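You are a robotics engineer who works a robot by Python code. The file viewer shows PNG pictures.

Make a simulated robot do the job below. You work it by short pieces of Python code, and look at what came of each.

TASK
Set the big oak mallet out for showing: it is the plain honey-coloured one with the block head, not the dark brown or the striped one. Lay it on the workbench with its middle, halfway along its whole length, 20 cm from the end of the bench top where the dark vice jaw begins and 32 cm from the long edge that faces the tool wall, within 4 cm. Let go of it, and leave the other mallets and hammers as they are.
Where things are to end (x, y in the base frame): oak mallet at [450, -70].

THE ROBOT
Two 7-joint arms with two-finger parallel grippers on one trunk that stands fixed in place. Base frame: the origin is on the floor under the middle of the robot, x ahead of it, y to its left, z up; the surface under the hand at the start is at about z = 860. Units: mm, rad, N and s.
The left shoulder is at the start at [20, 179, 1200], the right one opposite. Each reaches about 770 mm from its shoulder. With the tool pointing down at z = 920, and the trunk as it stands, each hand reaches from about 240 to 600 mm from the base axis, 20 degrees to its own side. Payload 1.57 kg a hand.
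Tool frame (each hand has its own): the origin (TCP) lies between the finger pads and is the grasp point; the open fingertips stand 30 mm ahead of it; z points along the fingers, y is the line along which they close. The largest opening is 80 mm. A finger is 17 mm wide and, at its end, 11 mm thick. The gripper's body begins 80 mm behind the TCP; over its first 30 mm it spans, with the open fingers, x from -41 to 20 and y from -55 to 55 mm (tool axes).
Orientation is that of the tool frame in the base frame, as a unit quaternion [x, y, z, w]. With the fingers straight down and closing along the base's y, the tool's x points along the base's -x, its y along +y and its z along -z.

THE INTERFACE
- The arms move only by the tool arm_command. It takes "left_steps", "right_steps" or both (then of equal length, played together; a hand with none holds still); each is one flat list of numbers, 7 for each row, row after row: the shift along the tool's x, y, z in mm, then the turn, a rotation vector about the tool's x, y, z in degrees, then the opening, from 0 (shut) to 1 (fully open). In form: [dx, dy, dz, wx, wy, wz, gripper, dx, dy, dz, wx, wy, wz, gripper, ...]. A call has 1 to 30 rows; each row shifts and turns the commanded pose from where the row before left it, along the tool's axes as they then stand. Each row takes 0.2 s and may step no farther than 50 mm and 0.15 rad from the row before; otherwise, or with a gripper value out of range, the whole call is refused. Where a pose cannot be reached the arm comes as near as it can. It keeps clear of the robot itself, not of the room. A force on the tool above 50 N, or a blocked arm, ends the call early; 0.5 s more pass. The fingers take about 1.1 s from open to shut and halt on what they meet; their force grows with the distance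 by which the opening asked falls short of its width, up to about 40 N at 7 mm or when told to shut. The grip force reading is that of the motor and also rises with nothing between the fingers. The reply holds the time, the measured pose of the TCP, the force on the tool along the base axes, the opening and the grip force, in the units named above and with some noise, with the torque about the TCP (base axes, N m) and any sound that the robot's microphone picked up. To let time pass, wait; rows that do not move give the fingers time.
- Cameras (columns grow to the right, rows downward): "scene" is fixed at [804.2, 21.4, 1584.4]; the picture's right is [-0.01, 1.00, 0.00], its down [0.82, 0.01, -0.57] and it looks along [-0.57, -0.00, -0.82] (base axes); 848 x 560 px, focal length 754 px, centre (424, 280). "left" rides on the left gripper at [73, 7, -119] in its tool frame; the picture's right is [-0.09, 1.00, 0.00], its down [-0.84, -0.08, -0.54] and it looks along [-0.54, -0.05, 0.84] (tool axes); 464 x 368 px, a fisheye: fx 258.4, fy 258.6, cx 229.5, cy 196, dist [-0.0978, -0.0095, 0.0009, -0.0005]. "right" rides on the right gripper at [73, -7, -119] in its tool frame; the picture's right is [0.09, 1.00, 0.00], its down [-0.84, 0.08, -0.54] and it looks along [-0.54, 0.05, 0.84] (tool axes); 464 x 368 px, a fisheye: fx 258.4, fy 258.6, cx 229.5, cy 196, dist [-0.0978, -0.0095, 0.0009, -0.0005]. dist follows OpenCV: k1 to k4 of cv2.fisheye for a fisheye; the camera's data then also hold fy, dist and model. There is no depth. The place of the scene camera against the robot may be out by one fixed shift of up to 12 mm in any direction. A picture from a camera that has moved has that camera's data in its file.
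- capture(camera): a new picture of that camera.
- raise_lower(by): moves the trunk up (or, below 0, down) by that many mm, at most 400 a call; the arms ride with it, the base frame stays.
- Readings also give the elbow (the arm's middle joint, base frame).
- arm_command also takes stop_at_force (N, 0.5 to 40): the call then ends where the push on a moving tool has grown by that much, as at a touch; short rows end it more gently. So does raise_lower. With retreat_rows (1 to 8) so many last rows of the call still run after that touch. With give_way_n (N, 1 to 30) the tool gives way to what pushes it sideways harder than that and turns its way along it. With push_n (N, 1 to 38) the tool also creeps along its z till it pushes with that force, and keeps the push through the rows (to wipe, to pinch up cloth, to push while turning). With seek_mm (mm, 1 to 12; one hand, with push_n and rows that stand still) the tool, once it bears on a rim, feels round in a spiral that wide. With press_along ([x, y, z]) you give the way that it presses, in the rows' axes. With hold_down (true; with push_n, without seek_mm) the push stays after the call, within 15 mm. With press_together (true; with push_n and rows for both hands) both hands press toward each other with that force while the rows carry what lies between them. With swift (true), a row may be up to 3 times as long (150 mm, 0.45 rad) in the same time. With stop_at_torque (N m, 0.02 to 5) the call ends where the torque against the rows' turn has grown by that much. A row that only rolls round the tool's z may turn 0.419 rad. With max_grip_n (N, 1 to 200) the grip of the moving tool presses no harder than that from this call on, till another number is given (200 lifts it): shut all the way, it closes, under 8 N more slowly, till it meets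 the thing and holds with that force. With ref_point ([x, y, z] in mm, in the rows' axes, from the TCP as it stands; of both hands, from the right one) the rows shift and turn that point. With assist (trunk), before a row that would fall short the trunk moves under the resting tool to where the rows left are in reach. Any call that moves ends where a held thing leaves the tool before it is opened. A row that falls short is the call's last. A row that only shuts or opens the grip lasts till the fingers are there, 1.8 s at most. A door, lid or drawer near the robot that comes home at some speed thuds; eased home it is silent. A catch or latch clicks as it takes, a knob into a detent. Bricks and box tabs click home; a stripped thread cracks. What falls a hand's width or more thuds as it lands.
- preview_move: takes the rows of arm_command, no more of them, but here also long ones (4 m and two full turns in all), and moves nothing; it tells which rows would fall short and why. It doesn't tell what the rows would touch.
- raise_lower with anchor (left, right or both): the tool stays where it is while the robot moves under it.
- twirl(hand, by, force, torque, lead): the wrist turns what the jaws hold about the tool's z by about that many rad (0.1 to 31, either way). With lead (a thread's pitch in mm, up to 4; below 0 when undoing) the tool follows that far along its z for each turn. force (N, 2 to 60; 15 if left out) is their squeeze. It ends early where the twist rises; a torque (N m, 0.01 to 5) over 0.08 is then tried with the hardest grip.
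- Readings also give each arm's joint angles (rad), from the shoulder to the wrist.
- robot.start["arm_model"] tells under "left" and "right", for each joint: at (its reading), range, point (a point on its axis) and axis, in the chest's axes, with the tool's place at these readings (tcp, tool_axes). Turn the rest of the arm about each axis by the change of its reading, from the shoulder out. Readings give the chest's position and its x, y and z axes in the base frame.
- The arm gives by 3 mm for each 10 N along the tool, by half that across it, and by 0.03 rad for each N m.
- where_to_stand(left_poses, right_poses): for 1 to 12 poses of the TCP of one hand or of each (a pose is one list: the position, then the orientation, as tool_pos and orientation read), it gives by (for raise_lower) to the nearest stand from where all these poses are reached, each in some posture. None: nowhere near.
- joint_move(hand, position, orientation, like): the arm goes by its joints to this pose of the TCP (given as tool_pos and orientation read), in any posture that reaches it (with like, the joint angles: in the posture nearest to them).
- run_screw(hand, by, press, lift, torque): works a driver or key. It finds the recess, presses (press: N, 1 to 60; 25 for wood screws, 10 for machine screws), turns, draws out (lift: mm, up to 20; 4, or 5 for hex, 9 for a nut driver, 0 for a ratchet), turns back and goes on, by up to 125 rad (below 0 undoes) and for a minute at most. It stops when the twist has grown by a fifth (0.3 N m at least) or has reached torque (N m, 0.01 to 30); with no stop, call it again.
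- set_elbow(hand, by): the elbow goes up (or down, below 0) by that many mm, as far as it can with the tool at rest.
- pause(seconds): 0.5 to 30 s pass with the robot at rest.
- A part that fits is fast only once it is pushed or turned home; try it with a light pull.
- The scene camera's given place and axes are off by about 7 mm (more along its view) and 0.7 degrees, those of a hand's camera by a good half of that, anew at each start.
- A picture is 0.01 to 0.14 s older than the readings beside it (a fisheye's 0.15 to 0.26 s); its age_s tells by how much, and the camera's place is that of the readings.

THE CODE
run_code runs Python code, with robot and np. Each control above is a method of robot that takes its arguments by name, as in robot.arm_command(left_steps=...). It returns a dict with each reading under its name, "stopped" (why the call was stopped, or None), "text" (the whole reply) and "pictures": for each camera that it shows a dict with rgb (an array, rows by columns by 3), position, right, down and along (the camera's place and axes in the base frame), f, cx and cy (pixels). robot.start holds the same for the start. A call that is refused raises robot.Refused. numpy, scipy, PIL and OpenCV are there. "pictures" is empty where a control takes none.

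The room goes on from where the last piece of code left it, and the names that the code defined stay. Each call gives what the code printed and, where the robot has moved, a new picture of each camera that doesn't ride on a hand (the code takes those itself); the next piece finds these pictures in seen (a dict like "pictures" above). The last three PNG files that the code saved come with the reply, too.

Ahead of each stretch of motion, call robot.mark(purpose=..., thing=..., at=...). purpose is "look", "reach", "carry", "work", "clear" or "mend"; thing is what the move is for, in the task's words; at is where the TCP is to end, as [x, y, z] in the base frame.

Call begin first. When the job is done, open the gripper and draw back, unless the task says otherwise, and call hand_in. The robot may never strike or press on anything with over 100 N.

Request:
begin()

```text
The code runs in /workdir/runs/start0.
t: 0.0
left_tool_pos: [429.9, 218.3, 1149.1]
left_orientation: [0.0, 1.0, 0.0, 0.0]
left_ft_force: [-0.1, 0.1, -0.4]
left_moment: [-0.02, 0.04, 0.01]
left_opening: 79.9
left_finger_force: 0.1
left_joint angles: [1.724, 0.801, -1.243, 1.543, 1.677, -2.011, 0.784]
left_elbow: [237.3, 367.9, 1242.6]
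right_tool_pos: [420.7, -191.8, 1126.8]
right_orientation: [-0.001, 1.0, 0.0, 0.0]
right_ft_force: [-0.3, -0.5, -0.5]
right_moment: [0.01, 0.0, 0.02]
right_opening: 80.1
right_finger_force: 0.1
right_joint angles: [1.614, 0.764, -1.159, 1.637, -1.504, 2.011, -2.248]
right_elbow: [247.0, -362.7, 1219.8]
trunk travel left (down, up): [-253.0, 317.0]
chest position: [-0.4, 0.4, 1199.9]
chest axes: [[1.0, 0.0, 0.0], [0.0, 1.0, 0.0], [0.0, 0.0, 1.0]]
at 0 s; pictures: scene
```

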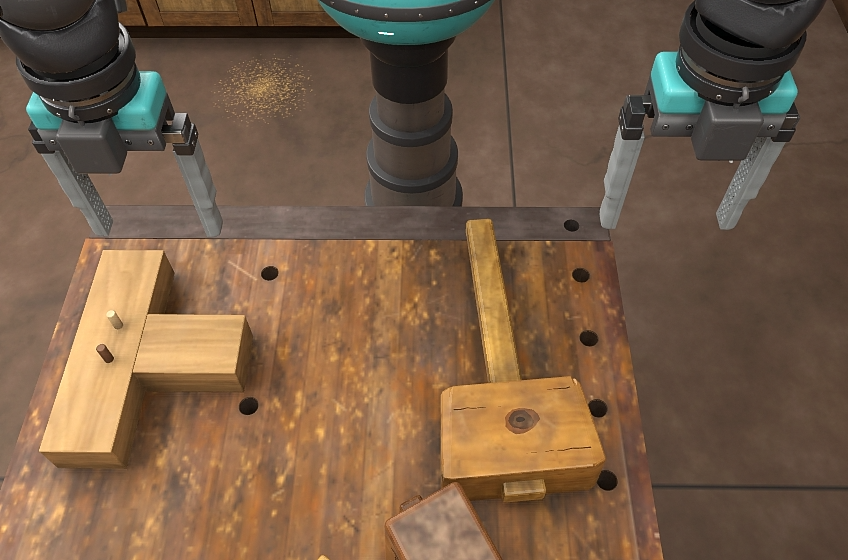

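```python
from PIL import Image
import cv2
print(robot.start.keys())
pics={}
for c in ['scene','left','right']:
    r=robot.capture(camera=c)
    p=r['pictures'][c]; pics[c]=p
    print(c,{k:v for k,v in p.items() if k!='rgb'})
    im=Image.fromarray(p['rgb']); im=im.resize((im.width*2,im.height*2),Image.LANCZOS); im.save(f'{c}0.png')
print(robot.start['arm_model'])
```

```text
dict_keys(['stopped', 'text', 't', 'left_tool_pos', 'left_orientation', 'left_ft_force', 'left_moment', 'left_opening', 'left_finger_force', 'left_joint angles', 'left_elbow', 'right_tool_pos', 'right_orientation', 'right_ft_force', 'right_moment', 'right_opening', 'right_finger_force', 'right_joint angles', 'right_elbow', 'trunk travel left (down, up)', 'chest position', 'chest axes', 'pictures', 'arm_model'])
scene {'position': array([ 804.2,   21.4, 1584.4]), 'right': array([-0.0084,  1.    ,  0.    ]), 'down': array([ 0.8199,  0.0068, -0.5724]), 'along': array([-0.5724, -0.0048, -0.82  ]), 'f': 753.8, 'cx': 424.0, 'cy': 280.0, 'age_s': 0.062}
left {'position': array([ 355.2,  224.2, 1269.5]), 'right': array([ 0.0951,  0.9954, -0.0025]), 'down': array([ 0.8361, -0.0785,  0.543 ]), 'along': array([ 0.5403, -0.0537, -0.8397]), 'f': 258.4, 'cx': 229.5, 'cy': 196.0, 'fy': 258.6, 'dist': array([-0.0978, -0.0095,  0.0009, -0.0005]), 'model': 'fisheye', 'age_s': 0.239}
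right {'position': array([ 348.9, -197.3, 1245.1]), 'right': array([-9.320e-02,  9.957e-01, -1.000e-04]), 'down': array([0.8371, 0.0783, 0.5415]), 'along': array([ 0.5392,  0.0504, -0.8407]), 'f': 258.4, 'cx': 229.5, 'cy': 196.0, 'fy': 258.6, 'dist': array([-0.0978, -0.0095,  0.0009, -0.0005]), 'model': 'fisheye', 'age_s': 0.197}
{'left': {'at': [1.72473, 0.80041, -1.24215, 1.54287, 1.67639, -2.0101, 0.78383], 'range': [[-1.15192, 2.96706], [-0.40143, 2.56563], [-2.56563, 2.56563], [0.03491, 2.51327], [-2.86234, 2.86234], [-2.00713, 2.00713], [-3.00197, 3.00197]], 'point': [[20.0, 113.2, 0.0], [20.0, 179.2, 0.0], [80.1, 241.9, 9.3], [238.0, 369.5, 43.1], [312.1, 335.4, 82.4], [429.2, 218.7, 160.2], [429.2, 218.6, 105.2]], 'axis': [[0.0, -1.0, 0.0], [-0.1533, 0.0, 0.9882], [-0.6882, -0.7177, -0.1068], [0.374, -0.2248, -0.8998], [-0.6408, 0.6388, -0.4259], [-0.7062, -0.708, 0.0006], [-0.0002, 0.0009, 1.0]], 'slides': [False, False, False, False, False, False, False], 'tcp': [429.2, 218.5, -49.8], 'tool_axes': [[-1.0, 0.0002, -0.0002], [0.0002, 1.0, -0.0009], [0.0002, -0.0009, -1.0]]}, 'right': {'at': [1.61408, 0.7648, -1.15838, 1.63747, -1.50465, 2.00992, -2.24711], 'range': [[-1.15192, 2.96706], [-0.40143, 2.56563], [-2.56563, 2.56563], [0.03491, 2.51327], [-2.86234, 2.86234], [-2.00713, 2.00713], [-3.00197, 3.00197]], 'point': [[20.0, -113.2, 0.0], [20.0, -179.2, 0.0], [83.0, -239.7, 2.7], [247.4, -362.1, 21.2], [317.7, -319.7, 59.5], [421.3, -190.7, 137.1], [421.3, -190.7, 82.1]], 'axis': [[0.0, -1.0, 0.0], [0.0433, 0.0, -0.9991], [0.7209, -0.6923, 0.0312], [-0.317, -0.2893, 0.9032], [0.5669, 0.7057, 0.4249], [-0.7797, 0.6262, 0.0001], [-0.0002, -0.0002, -1.0]], 'slides': [False, False, False, False, False, False, False], 'tcp': [421.2, -190.8, -72.9], 'tool_axes': [[-1.0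, 0.0003, 0.0002], [0.0003, 1.0, -0.0002], [-0.0002, -0.0002, -1.0]]}}
at 0 s; pictures: scene0.png, left0.png, right0.png
```

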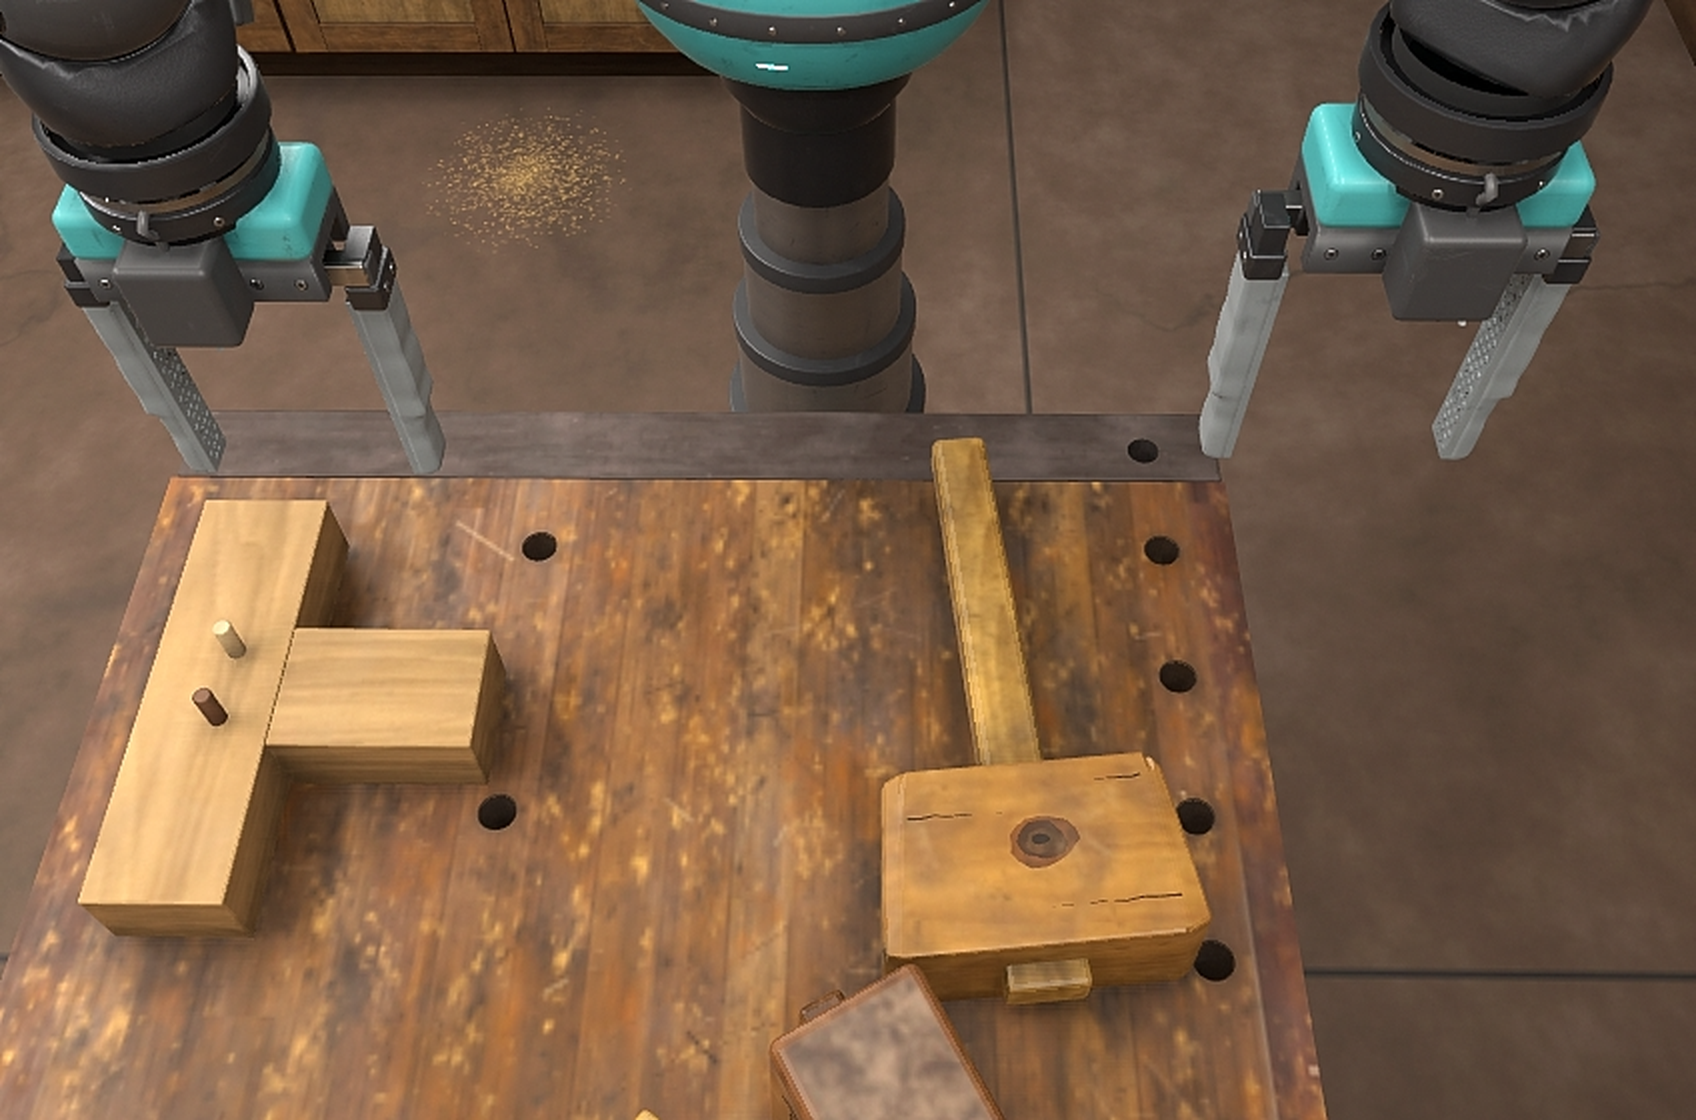

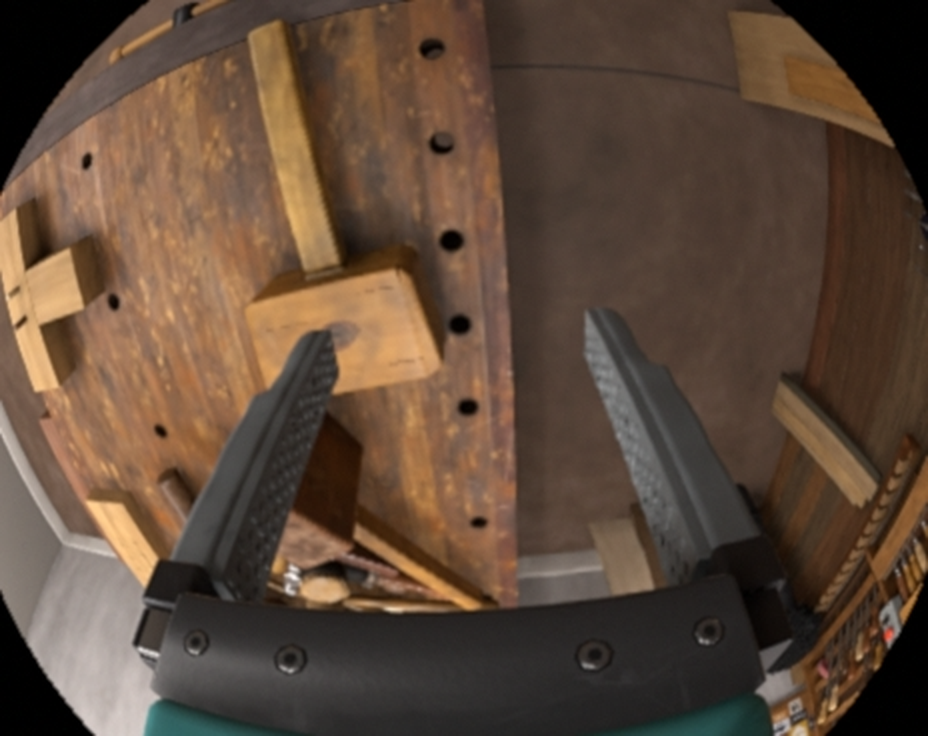

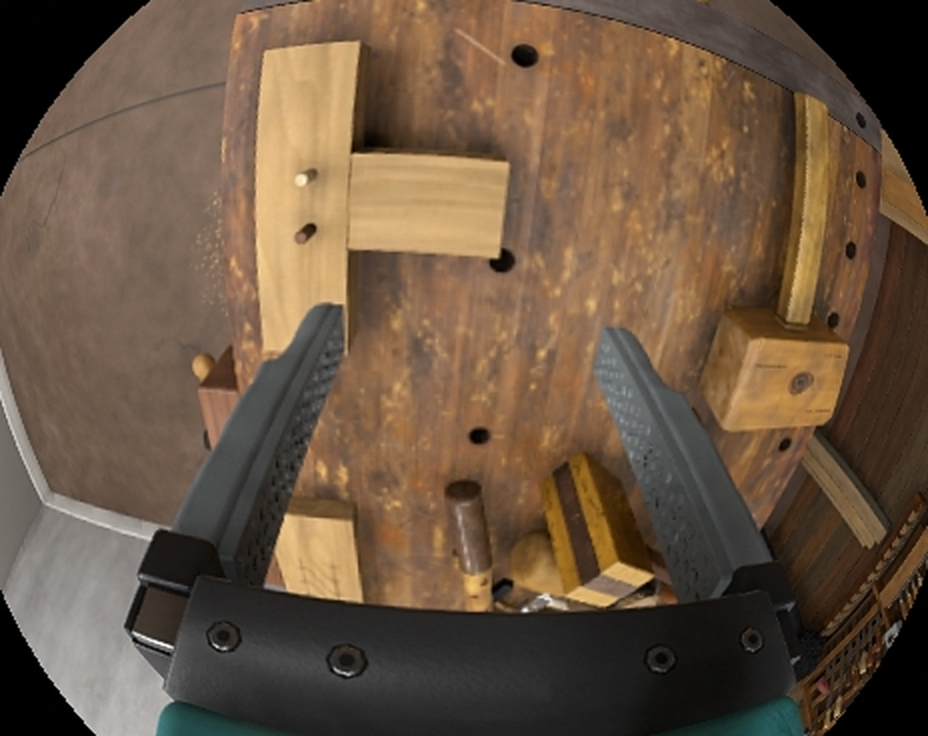

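```python
def ray(p,u,v):
    if p.get('model')=='fisheye':
        K=np.array([[p['f'],0,p['cx']],[0,p['fy'],p['cy']],[0,0,1.]])
        x,y=cv2.fisheye.undistortPoints(np.array([[[u,v]]],float),K,np.array(p['dist'],float)).ravel()
    else:
        x,y=(u-p['cx'])/p['f'],(v-p['cy'])/p['f']
    d=x*np.array(p['right'])+y*np.array(p['down'])+np.array(p['along'])
    return np.array(p['position'],float),d/np.linalg.norm(d)
def onz(p,u,v,z):
    o,d=ray(p,u,v); return o+d*(z-o[2])/d[2]
def tri(*obs):
    A=np.zeros((3,3));b=np.zeros(3);rs=[]
    for p,u,v in obs:
        o,d=ray(p,u,v);M=np.eye(3)-np.outer(d,d);A+=M;b+=M@o;rs.append((o,M))
    X=np.linalg.solve(A,b)
    return X.round(1),[round(float(np.linalg.norm(M@(X-o))),1) for o,M in rs]
def proj(p,X):
    d=np.array(X,float)-p['position'];c=np.array([d@p['right'],d@p['down'],d@p['along']])
    if p.get('model')=='fisheye':
        r=np.hypot(c[0],c[1]);th=np.arctan2(r,c[2]);k=p['dist']
        td=th*(1+k[0]*th**2+k[1]*th**4+k[2]*th**6+k[3]*th**8)
        return np.array([p['cx']+p['f']*td*c[0]/r,p['cy']+p['fy']*td*c[1]/r])
    return np.array([p['cx']+p['f']*c[0]/c[2],p['cy']+p['f']*c[1]/c[2]])
def crop(p,box,s,name):
    im=Image.fromarray(p['rgb']).crop(box); im=im.resize((im.width*s,im.height*s),Image.BICUBIC); im.save(name)
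S,L,R=pics['scene'],pics['left'],pics['right']
print('holes')
print(tri((S,580.5,275),(L,216,24),(R,430.5,89.5)))
print(tri((S,589,338),(L,220.5,71),(R,425.5,125)))
print(tri((S,598,408),(L,225.5,120.5),(R,416.5,160)))
print(tri((S,607,480),(L,229.5,162)))
print(tri((S,269.5,273),(L,43.5,80.5),(R,262,27.5)))
print(tri((S,248.5,406),(L,56.5,151),(R,251,130)))
for uv in [(85,238.5),(611,240.5),(662,559),(0,505),(300,206)]:
    print(uv,onz(S,*uv,860))
crop(S,(400,200,660,560),4,'a.png')
crop(L,(100,0,260,230),5,'b.png')
crop(R,(330,30,450,230),5,'c.png')
```

```text
holes
(array([299. , 203.4, 870.9]), [5.0, 5.5, 2.0])
(array([382.6, 203.1, 871.8]), [4.6, 4.2, 2.2])
(array([465.4, 202.8, 872. ]), [4.8, 4.1, 3.1])
(array([542.5, 201.6, 868.8]), [3.8, 3.8])
(array([ 299.4, -157.1,  866.8]), [6.7, 4.9, 2.4])
(array([ 467.3, -156.7,  869.1]), [6.5, 3.7, 3.5])
(85, 238.5) [ 240.32404637 -396.52262878  860.        ]
(611, 240.5) [238.02802888 244.14692204 860.        ]
(662, 559) [613.53684518 241.45277166 860.        ]
(0, 505) [ 568.0992686  -391.84921885  860.        ]
(300, 206) [ 186.30667299 -139.7981191   860.        ]
at 0 s; pictures: a.png, b.png, c.png
```

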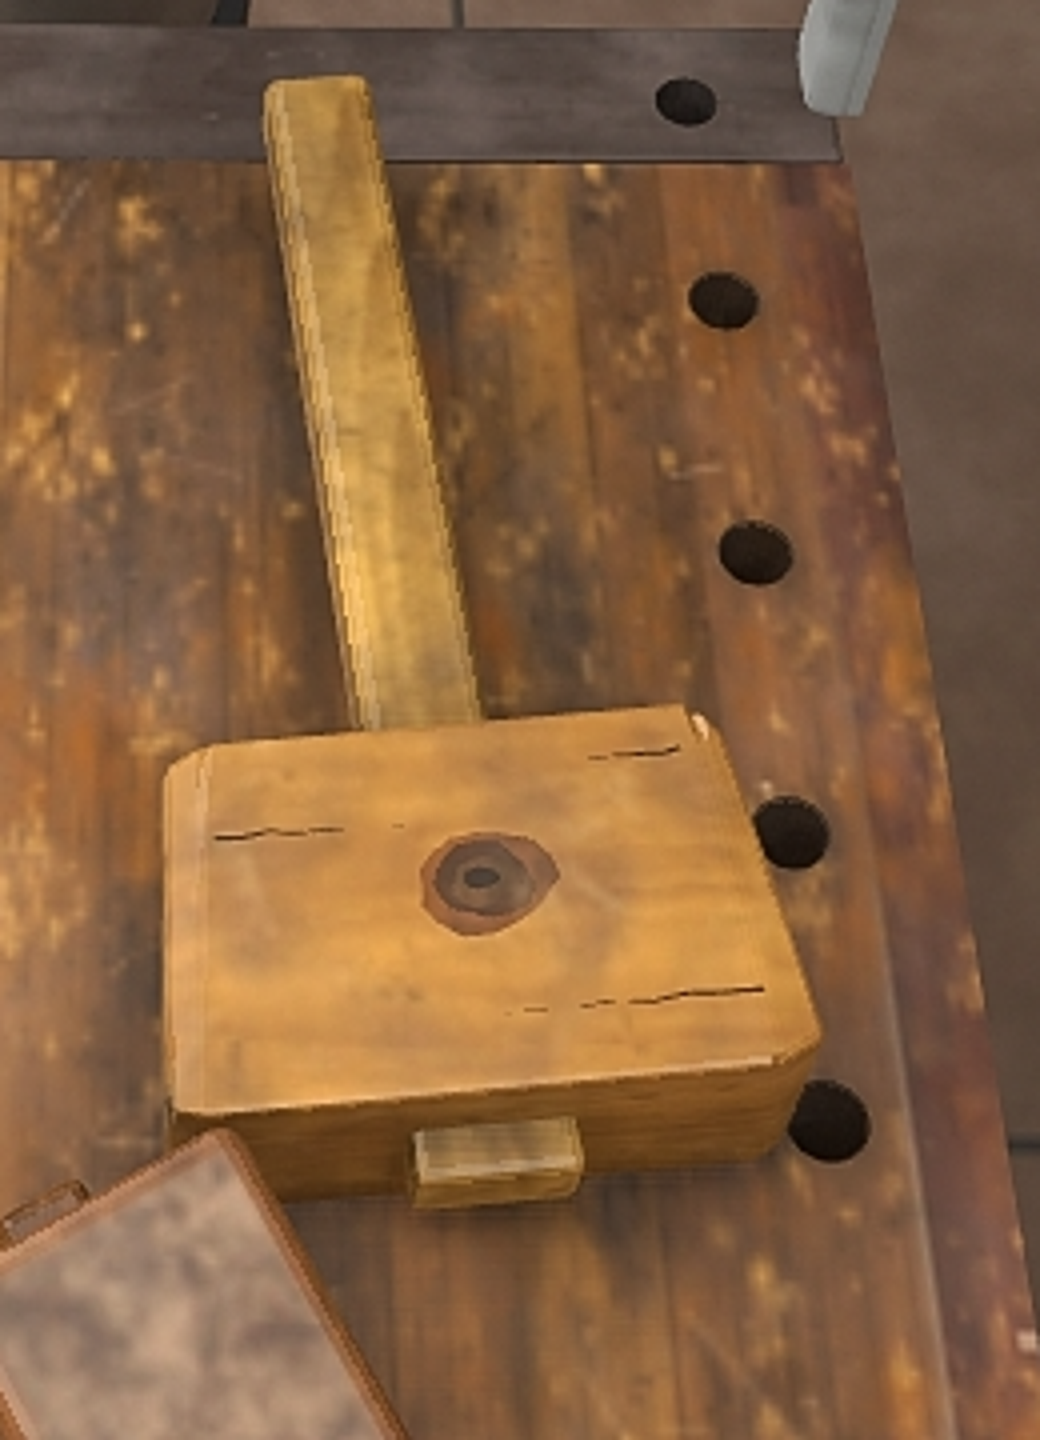

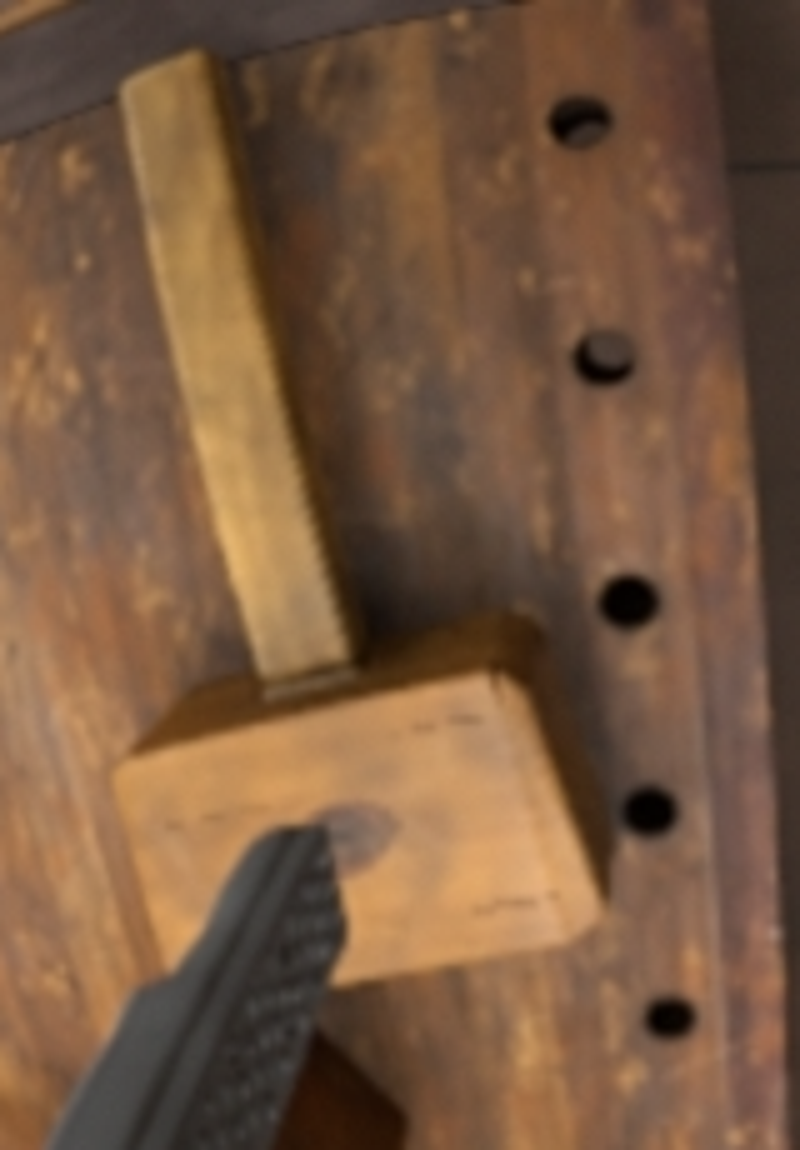

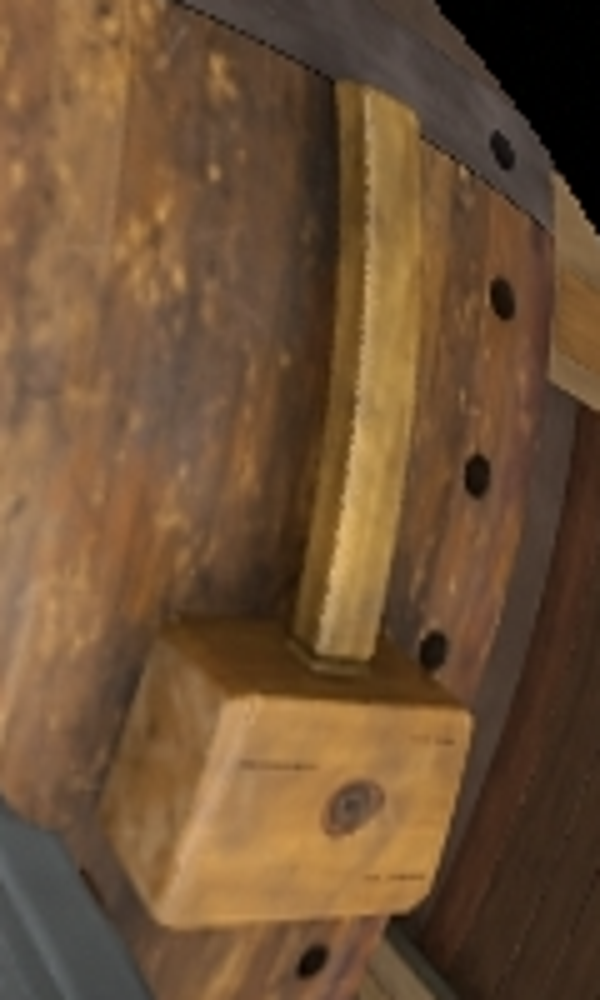

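```python
from scipy.optimize import least_squares
from scipy.spatial.transform import Rotation as Rot
def a_(x,y): return (400+x/4-.5,200+y/4-.5)
def b_(x,y): return (100+x/5-.5,y/5-.5)
def c_(x,y): return (330+x/5-.5,30+y/5-.5)
def h_(x,y): return (x/2-.5,y/2-.5)
obs={
 'h0':{'S':a_(686,101),'R':c_(502,150)},
 'h1':{'S':a_(723,300),'L':b_(580,123),'R':c_(502,298)},
 'h2':{'S':a_(756,552),'L':b_(604,356),'R':c_(477,476)},
 'h3':{'S':a_(791,832),'L':b_(629,602),'R':c_(432,650)},
 'h4':{'S':a_(828,1121),'L':b_(650,811)},
 'h5':{'L':b_(670,1018),'R':c_(312,961)},
 'g1':{'S':h_(539,546),'L':h_(87,161),'R':h_(524,55)},
 'g2':{'S':h_(497,812),'L':h_(113,302),'R':h_(502,260)},
 'g3':{'L':h_(160,431),'R':h_(479,436)},
 'knot':{'S':a_(481,877),'R':c_(349,805)},
 'endL':{'S':a_(275,80),'L':b_(124,84),'R':c_(368,88)},
 'endR':{'S':a_(362,76),'L':b_(203,47),'R':c_(415,112)},
 'crack1':{'S':a_(680,747),'L':b_(483,718),'R':c_(456,742)},
 'crack2':{'S':a_(764,989),'L':b_(556,899),'R':c_(424,879)},
 'crack3':{'S':a_(214,838),'L':b_(163,826),'R':c_(238,764)},
}
cams={'S':S,'L':L,'R':R}
def adj(p,x):
    q=dict(p);Rm=Rot.from_rotvec(x[3:]).as_matrix()
    q['position']=p['position']+x[:3]
    for k in('right','down','along'): q[k]=Rm@p[k]
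    return q
names=list(obs)
X0=np.array([tri(*[(cams[c],*uv) for c,uv in obs[n].items()])[0] for n in names])
def res(x):
    r=[];cs={}
    for i,c in enumerate('SLR'):
        xi=x[6*i:6*i+6];cs[c]=adj(cams[c],xi)
        sp,sr=(7,np.radians(.5)) if c=='S' else (2.5,np.radians(.35))
        r+=list(xi[:3]/sp)+list(xi[3:]/sr)
    P=x[18:].reshape(-1,3)
    for n,X in zip(names,P):
        for c,uv in obs[n].items(): r+=list((proj(cs[c],X)-uv)/.6)
        if n[0] in 'hg': r.append((X[2]-860)/2)
    return np.array(r)
sol=least_squares(res,np.r_[np.zeros(18),X0.ravel()],x_scale='jac')
print(sol.cost,sol.x[:18].reshape(3,6).round(4))
for n,X in zip(names,sol.x[18:].reshape(-1,3)): print(n,X.round(1))
S2,L2,R2=[adj(cams[c],sol.x[6*i:6*i+6]) for i,c in enumerate('SLR')]
for uv in [(85,238.5),(611,240.5),(662,559),(0,505),(300,206)]:
    print(uv,onz(S2,*uv,860).round(1))
print('neck',tri((L2,*b_(262,680)),(R2,*c_(318,653))),tri((L2,*b_(350,662)),(R2,*c_(372,660))))
```

```text
11.45850542382013 [[ 3.34050e+00  1.13723e+01 -1.42440e+00 -3.60000e-03 -5.20000e-03
   1.80000e-03]
 [-7.58600e-01  5.29100e-01  3.39400e-01  2.20000e-03  1.20000e-03
   4.10000e-03]
 [ 3.32600e-01 -1.97960e+00 -1.98810e+00 -3.30000e-03  2.60000e-03
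  -1.03000e-02]]
h0 [225.  204.4 860.2]
h1 [299.6 207.7 860.3]
h2 [384.5 207.6 860.2]
h3 [468.8 207.2 860.2]
h4 [546.2 207.  860.3]
h5 [633.6 206.8 860.2]
g1 [ 298.7 -157.5  859.5]
g2 [ 469.  -157.7  859.7]
g3 [ 638.7 -158.8  860.6]
knot [512.8 117.  928.5]
endL [254.6  75.5 905.5]
endR [251.2 101.5 903.8]
crack1 [479.6 166.2 930.3]
crack2 [540.3 179.6 929.9]
crack3 [502.9  55.4 926.7]
(85, 238.5) [ 250.4 -387.1  860. ]
(611, 240.5) [248.8 250.3 860. ]
(662, 559) [621.1 248.9 860. ]
(0, 505) [ 576.3 -382.9  860. ]
(300, 206) [ 197.2 -131.2  860. ]
neck (array([466.5,  94.3, 906.2]), [0.1, 0.1]) (array([464.5, 123.7, 906.7]), [0.4, 0.4])
at 0 s; pictures: none, as the robot has not moved
```

```python
for n,uv,z in [('head nl',a_(168,765),925),('head nr',a_(712,715),925),('head fr',a_(822,1035),925),('head fl',a_(168,1105),925),
 ('top nl',a_(210,746),929),('top nr',a_(682,705),929),('top fr',a_(775,1060),929),('top fl',a_(208,1114),929),
 ('tenon l',a_(420,1180),906),('tenon r',a_(580,1160),906),
 ('handle l near head',a_(352,730),900),('handle r',a_(482,718),903),('handle l end',a_(263,90),900),('handle r end',a_(370,85),903)]:
    print(n,onz(S2,*uv,z).round(1))
print('T')
print(tri((S2,*h_(490,630)),(R2,*h_(509,162))),tri((S2,*h_(472,747)),(R2,*h_(500,257))))
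print('dark',tri((S2,*a_(225,1132)),(L2,*h_(354,545))))
print('striped',tri((S2,*h_(645,1110)),(R2,*h_(617,560))), onz(R2,*h_(582,455),860), onz(R2,*h_(541,483),860))
print('dark base',onz(L2,*h_(327,413),860),onz(L2,*h_(362,448),860))
print('handle', onz(R2,*h_(463,483),880))
crop(L,(60,180,280,320),5,'b.png')
crop(R,(190,200,380,320),5,'c.png')
```

```text
head nl [482.8  43.9 925. ]
head nr [468.3 176.2 925. ]
head fr [549.4 192.6 925. ]
head fl [567.1  43.6 925. ]
top nl [479.6  53.9 929. ]
top nr [467.7 168.3 929. ]
top fr [556.9 180.3 929. ]
top fl [570.6  52.5 929. ]
tenon l [577.3 101.3 906. ]
tenon r [572.3 138.2 906. ]
handle l near head [460.3  90.6 900. ]
handle r [458.2 123.2 903. ]
handle l end [253.8  72.6 900. ]
handle r end [254.1 103.4 903. ]
T
(array([ 384.5, -165. ,  903.3]), [0.2, 0.2]) (array([ 453.5, -164.1,  902.4]), [0.1, 0.1])
dark (array([ 622.9,   86.7, 1032.3]), [36.0, 36.0])
striped (array([655.2, -48. , 995.9]), [0.1, 0.1]) [655.72589047 -54.3617011  860.        ] [694.96700192 -89.01703978 860.        ]
dark base [629.10733374  66.17969924 860.        ] [675.76932616  93.26371969 860.        ]
handle [ 682.11782546 -169.83686562  880.        ]
at 0 s; pictures: b.png, c.png
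```

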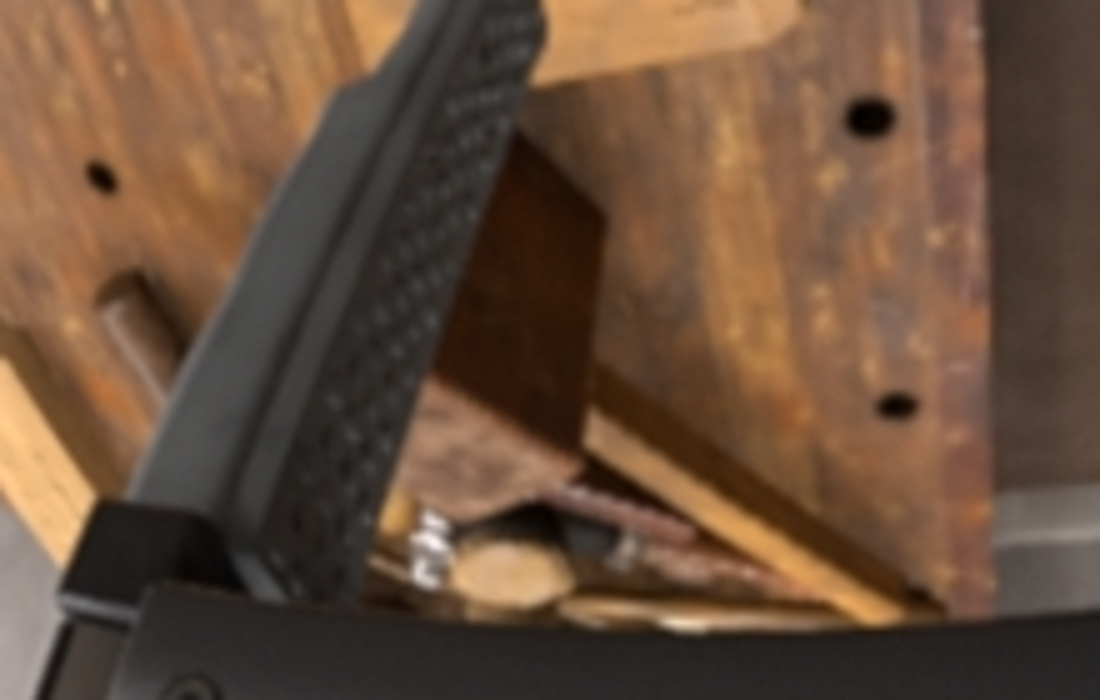

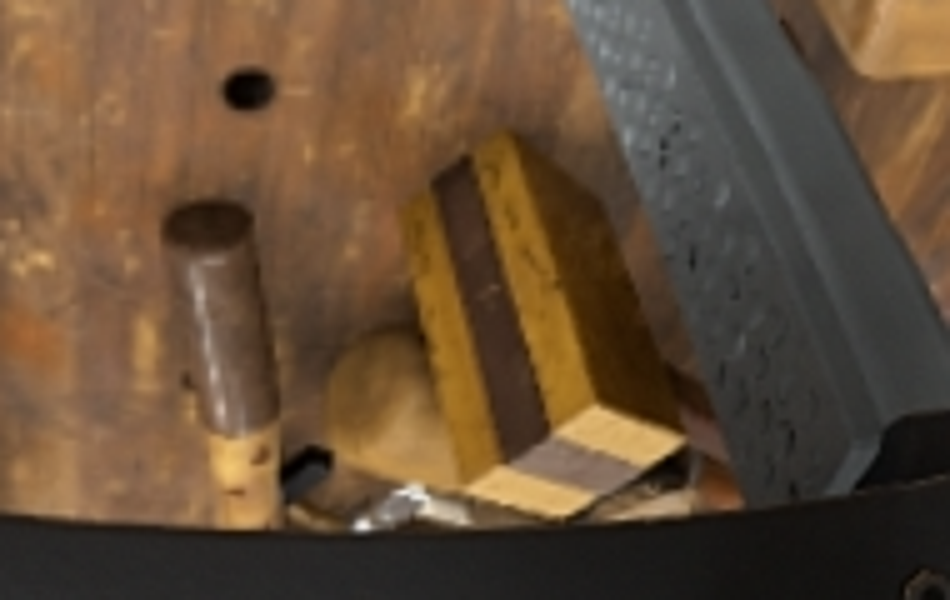

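```python
for z in (960,970,980,990,1000,1010):
    print(z,'C',onz(L2,176.1,273.1,z).round(0),'A',onz(S2,*a_(225,1132),z).round(0),'B',onz(S2,*h_(772,1042),z).round(0),'edge',onz(S2,*h_(1003,1118),z).round(0),'L edge',onz(L2,60+437/5-.5,180+377/5-.5,z).round(0))
for z in (930,945,960): print('tenon',z,onz(S2,*h_(802,1010),z).round(0),onz(S2,*h_(840,990),z).round(0))
crop(S,(300,450,540,560),5,'a.png')
```

```text
960 C [718.  89. 960.] A [586.  55. 960.] B [618.  -3. 960.] edge [648.  90. 960.] L edge [667.  45. 960.]
970 C [706.  94. 970.] A [589.  55. 970.] B [621.  -3. 970.] edge [650.  90. 970.] L edge [656.  51. 970.]
980 C [694.  98. 980.] A [593.  54. 980.] B [624.  -2. 980.] edge [653.  89. 980.] L edge [646.  57. 980.]
990 C [683. 102. 990.] A [596.  54. 990.] B [627.  -1. 990.] edge [655.  88. 990.] L edge [636.  63. 990.]
1000 C [ 671.  107. 1000.] A [ 600.   54. 1000.] B [ 630.   -1. 1000.] edge [ 658.   87. 1000.] L edge [ 626.   68. 1000.]
1010 C [ 659.  111. 1010.] A [ 604.   53. 1010.] B [ 633.   -0. 1010.] edge [ 661.   86. 1010.] L edge [ 616.   74. 1010.]
tenon 930 [595.   8. 930.] [586.  24. 930.]
tenon 945 [600.   8. 945.] [591.  24. 945.]
tenon 960 [605.   9. 960.] [596.  25. 960.]
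at 0 s; pictures: a.png
```

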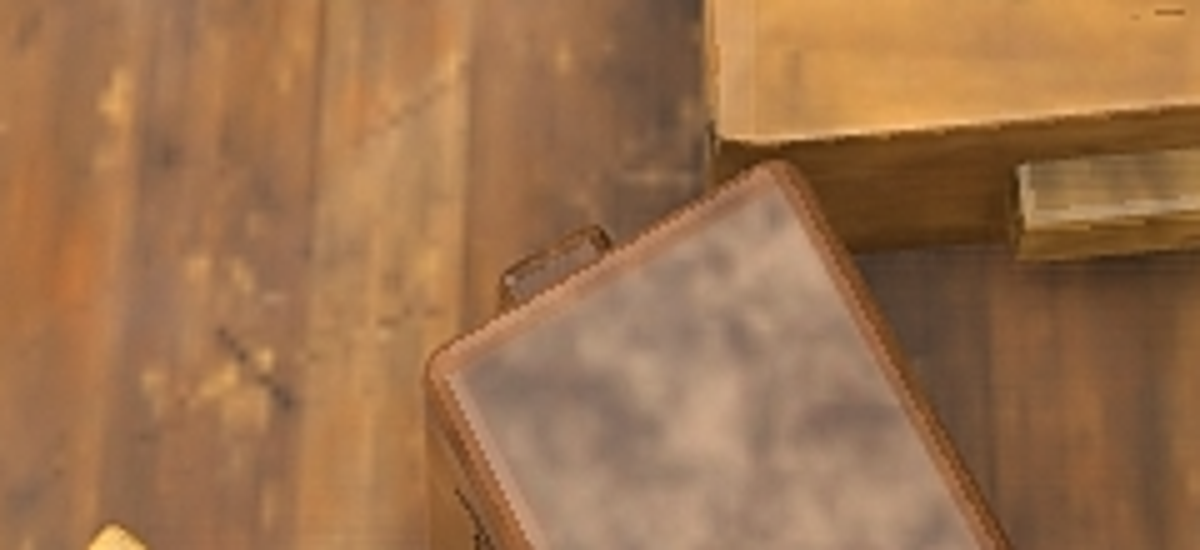

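```python
from scipy.spatial.transform import Slerp
from scipy.interpolate import CubicSpline
RD=Rot.from_quat([0,1,0,0])
def ori(yaw): return Rot.from_euler('z',yaw,degrees=True)*RD
def rows(p,Rr,poses):
    out=[]
    for q,Rq,g in poses:
        out+=list(Rr.inv().apply(np.array(q,float)-p))+list(np.degrees((Rr.inv()*Rq).as_rotvec()))+[g]
        p,Rr=np.array(q,float),Rq
    return [float(v) for v in out]
st=robot.start
pL=np.array(st['left_tool_pos']);RL=Rot.from_quat(st['left_orientation'])
G=np.array([457,108.5,897.]);P=np.array([450+44*np.cos(np.radians(15)),-70-44*np.sin(np.radians(15)),897])
poses=[(G+[-4,0,80],ori(5.7),.8),(G,ori(5.7),.8),(G+[-20,-10,60],ori(5.7),0),([440,0,960],ori(-8),0),(P+[0,0,50],ori(-15),0),(P,ori(-15),0),(P+[-20,10,130],ori(-15),.8)]
print(robot.preview_move(left_steps=rows(pL,RL,poses))['text'])
print(robot.where_to_stand(left_poses=[list(map(float,q))+list(map(float,r.as_quat())) for q,r,g in poses])['text'])
```

```text
every row is in reach
by: None
at 0 s; pictures: scene
```

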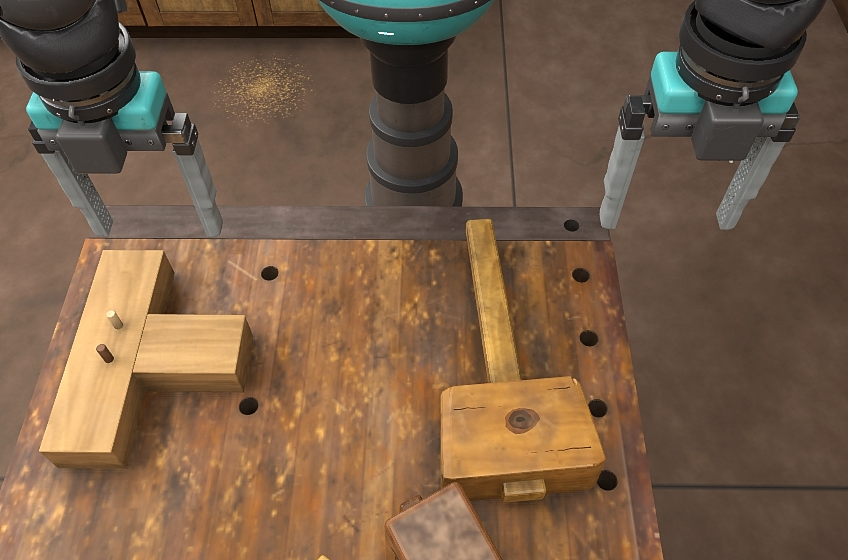

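```python
for i,(q,r,g) in enumerate(poses):
    print(i,robot.where_to_stand(left_poses=[list(map(float,q))+list(map(float,r.as_quat()))])['text'], '| right',robot.where_to_stand(right_poses=[list(map(float,q))+list(map(float,r.as_quat()))])['text'])
for d in (5,10,20,30):
    print(d,robot.preview_move(left_steps=rows(pL,RL,poses[:5]+[(P+[d,-d/2,0],ori(-15),0)]))['text'])
```

```text
0 by: 0.0 | right by: 0.0
1 by: 0.0 | right by: -100.0
2 by: 0.0 | right by: 0.0
3 by: 0.0 | right by: 0.0
4 by: None | right by: 0.0
5 by: None | right by: -100.0
6 by: 0.0 | right by: 0.0
5 every row is in reach
10 every row is in reach
20 left hand would fall short: row 6 (row 6: the arm is stretched; short by 9.0 mm and 0.0 rad; the last pose is in reach with the trunk moved by -50.0 mm; with assist the robot looks for a place from which the rows are in reach)
30 left hand would fall short: row 6 (row 6: joint 2 at its end (1 is at the shoulder); short by 23.0 mm and 0.0 rad; no clear posture reaches the last pose from here; it does with the tool turned by [-0.14, -0.506, 0.0] rad about the base axes; with assist the robot looks for a place from which the rows are in reach)
at 0 s; pictures: scene
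```

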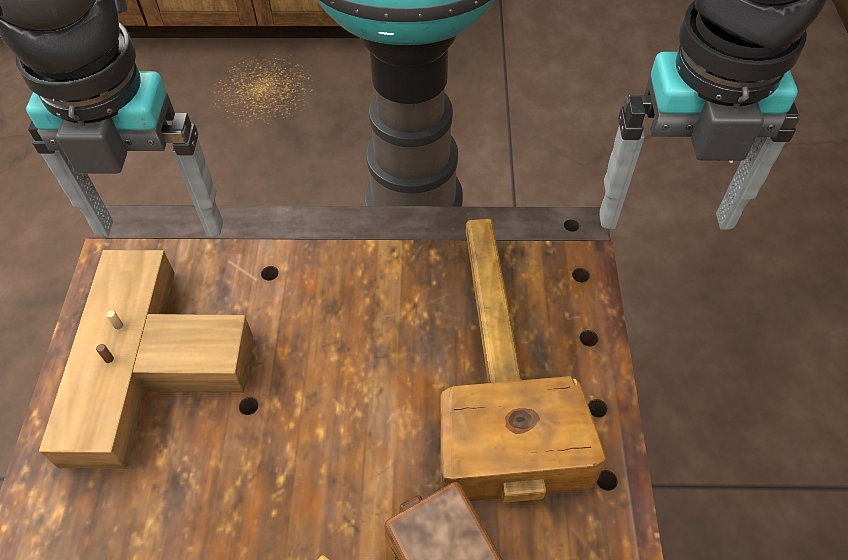

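```python
cmd={'p':pL.copy(),'R':RL}
def go(poses,**kw):
    r=robot.arm_command(left_steps=rows(cmd['p'],cmd['R'],poses),**kw)
    if r['stopped']: cmd['p'],cmd['R']=np.array(r['left_tool_pos']),Rot.from_quat(r['left_orientation'])
    else: cmd['p'],cmd['R']=np.array(poses[-1][0],float),poses[-1][1]
    print('\n'.join(l for l in r['text'].split('\n') if not l.startswith('right')))
    return r
def ease(n): 
    t=np.arange(1,n+1)/n; return t*t*(3-2*t)
def bez(C,s):
    C=[np.array(c,float) for c in C]
    while len(C)>1: C=[a*(1-s)+b*s for a,b in zip(C,C[1:])]
    return C[0]
pre=np.array([454,108,972.])
sl=Slerp([0,1],Rot.concatenate([RL,ori(5.7)]))
robot.mark(purpose='reach',thing='oak mallet',at=[457,108.5,897])
r=go([(bez([pL,pre+[0,0,70],pre],s),sl(s),1-.2*s) for s in ease(9)])
L1=robot.capture(camera='left')['pictures']['left']
crop(L1,(0,0,464,368),3,'b.png')
```

```text
t: 2.2
left_tool_pos: [453.8, 108.2, 973.9]
left_orientation: [-0.047, 0.999, 0.001, -0.002]
left_ft_force: [0.4, 0.0, -0.3]
left_moment: [0.0, 0.03, 0.01]
left_opening: 65.1
left_finger_force: 0.0
left_joint angles: [1.541, 0.576, -1.583, 1.546, 1.55, -1.545, 1.066]
left_elbow: [282.0, 315.4, 1191.9]
left joints allow a turn about the tool's z of: [4.014, -1.92]
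trunk travel left (down, up): [-253.0, 317.0]
chest position: [-0.4, 0.4, 1199.9]
chest axes: [[1.0, 0.0, 0.0], [0.0, 1.0, 0.0], [0.0, 0.0, 1.0]]
at 2 s; pictures: scene, b.png
```

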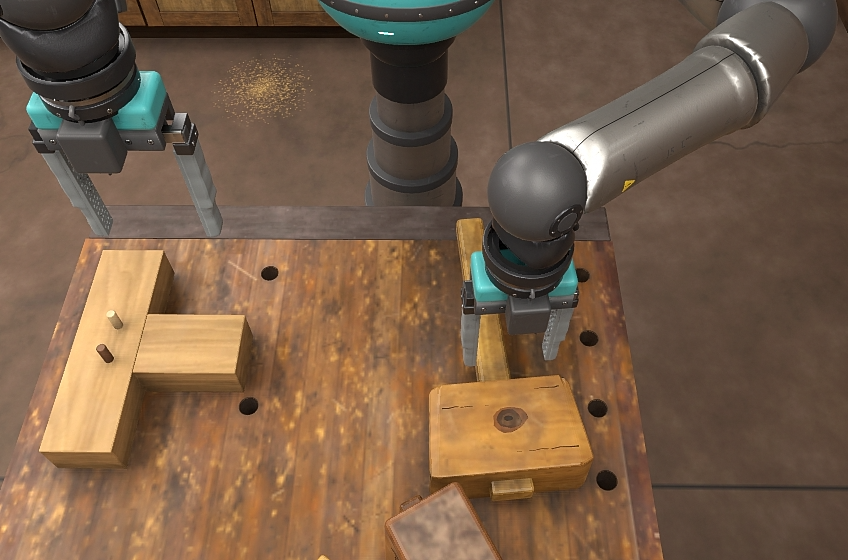

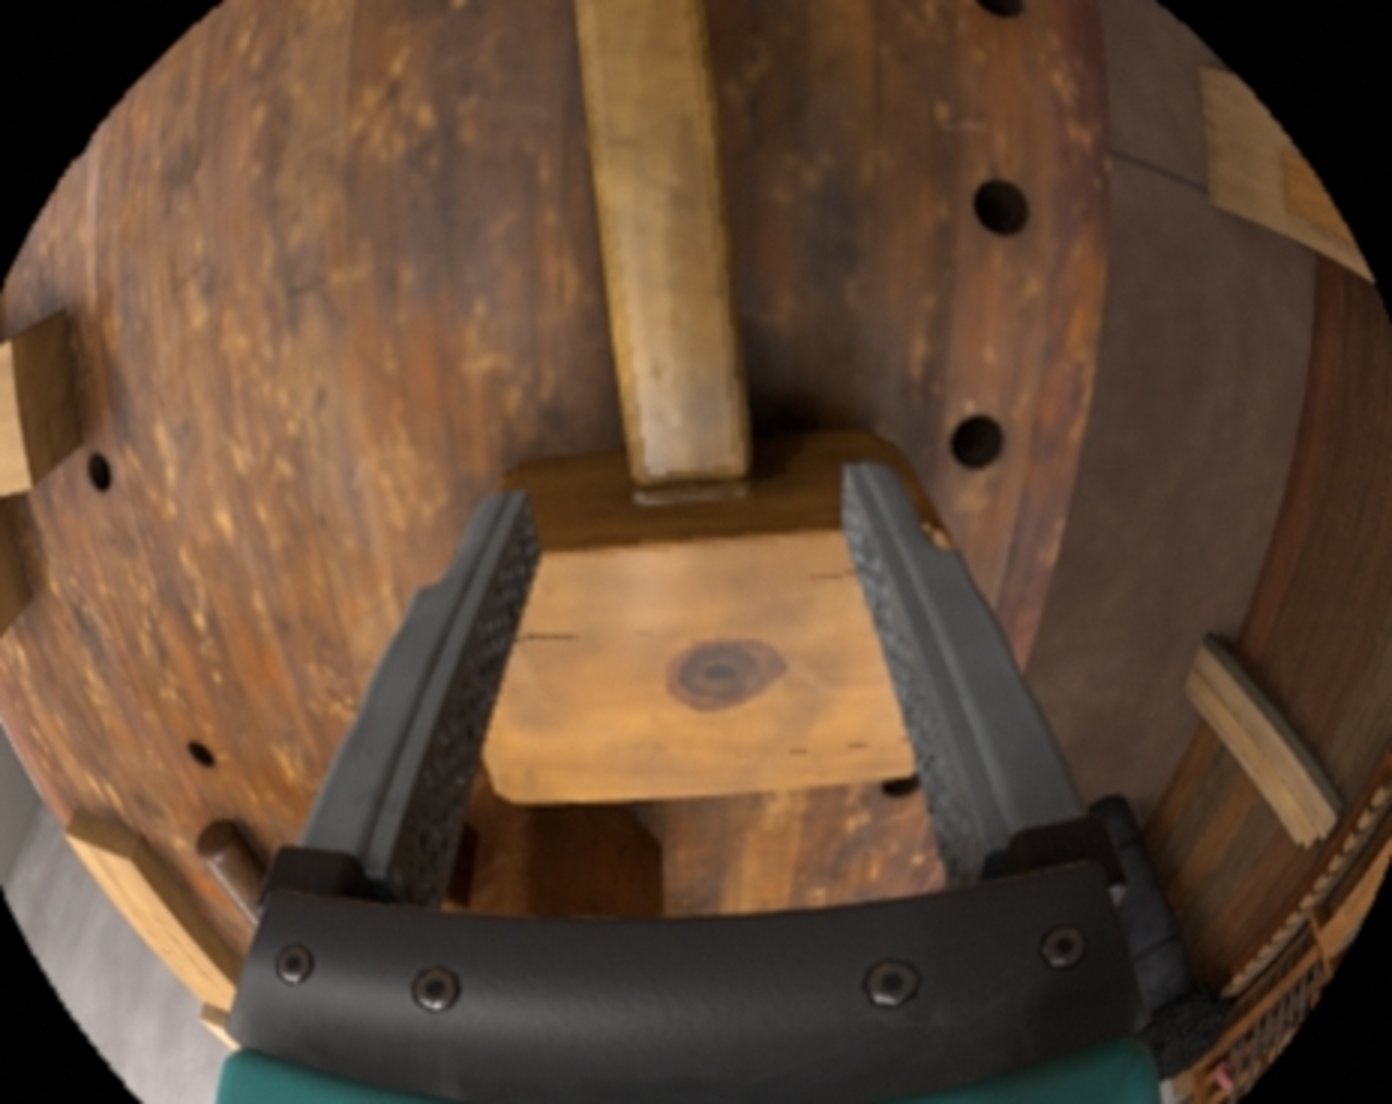

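```python
def cap():
    out=[]
    for i,c in enumerate(['scene','left','right']):
        out.append(adj(robot.capture(camera=c)['pictures'][c],sol.x[6*i:6*i+6]))
    return out
S3,L3,R3=cap()
def d_(x,y): return (x/3-.5,y/3-.5)
L1a=adj(L1,sol.x[6:12])
for n,uv,z in [('h2',d_(1000,207),860),('h3',d_(976,441),860),('g2',d_(99,471),860),('g3',d_(201,753),860),('knot',d_(718,672),929),
 ('neck l',d_(632,482),904),('neck r',d_(750,474),904),('hl',d_(577,5),902),('hr',d_(706,5),902),
 ('top edge',d_(545,551),929),('top edge',d_(840,530),929),('bot edge',d_(520,464),860),('bot edge',d_(865,429),860),('collar',d_(690,497),908)]:
    print(n,onz(L1a,*uv,z).round(1),onz(L1,*uv,z).round(1))
crop(S3,(400,200,660,560),4,'a.png')
crop(L3,(0,0,464,368),3,'b.png')
crop(R3,(330,30,450,230),5,'c.png')
```

```text
h2 [385.1 208.  860. ] [386.5 206.7 860. ]
h3 [468.8 207.8 860. ] [470.  206.2 860. ]
g2 [ 467.5 -153.2  860. ] [ 467.6 -155.   860. ]
g3 [ 635.1 -153.7  860. ] [ 635.6 -156.4  860. ]
knot [511.5 117.7 929. ] [512.4 116.3 929. ]
neck l [467.   94.4 904. ] [467.8  93.2 904. ]
neck r [464.5 126.  904. ] [465.4 124.7 904. ]
hl [332.4  81.5 902. ] [333.4  80.8 902. ]
hr [333.9 113.1 902. ] [335.  112.3 902. ]
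top edge [474.   74.2 929. ] [474.7  72.9 929. ]
top edge [467.8 146.4 929. ] [468.8 145.1 929. ]
bot edge [479.9  53.7 860. ] [480.7  52.3 860. ]
bot edge [466.8 167.3 860. ] [468.  165.8 860. ]
collar [469.6 110.  908. ] [470.4 108.7 908. ]
at 2 s; pictures: a.png, b.png, c.png
```

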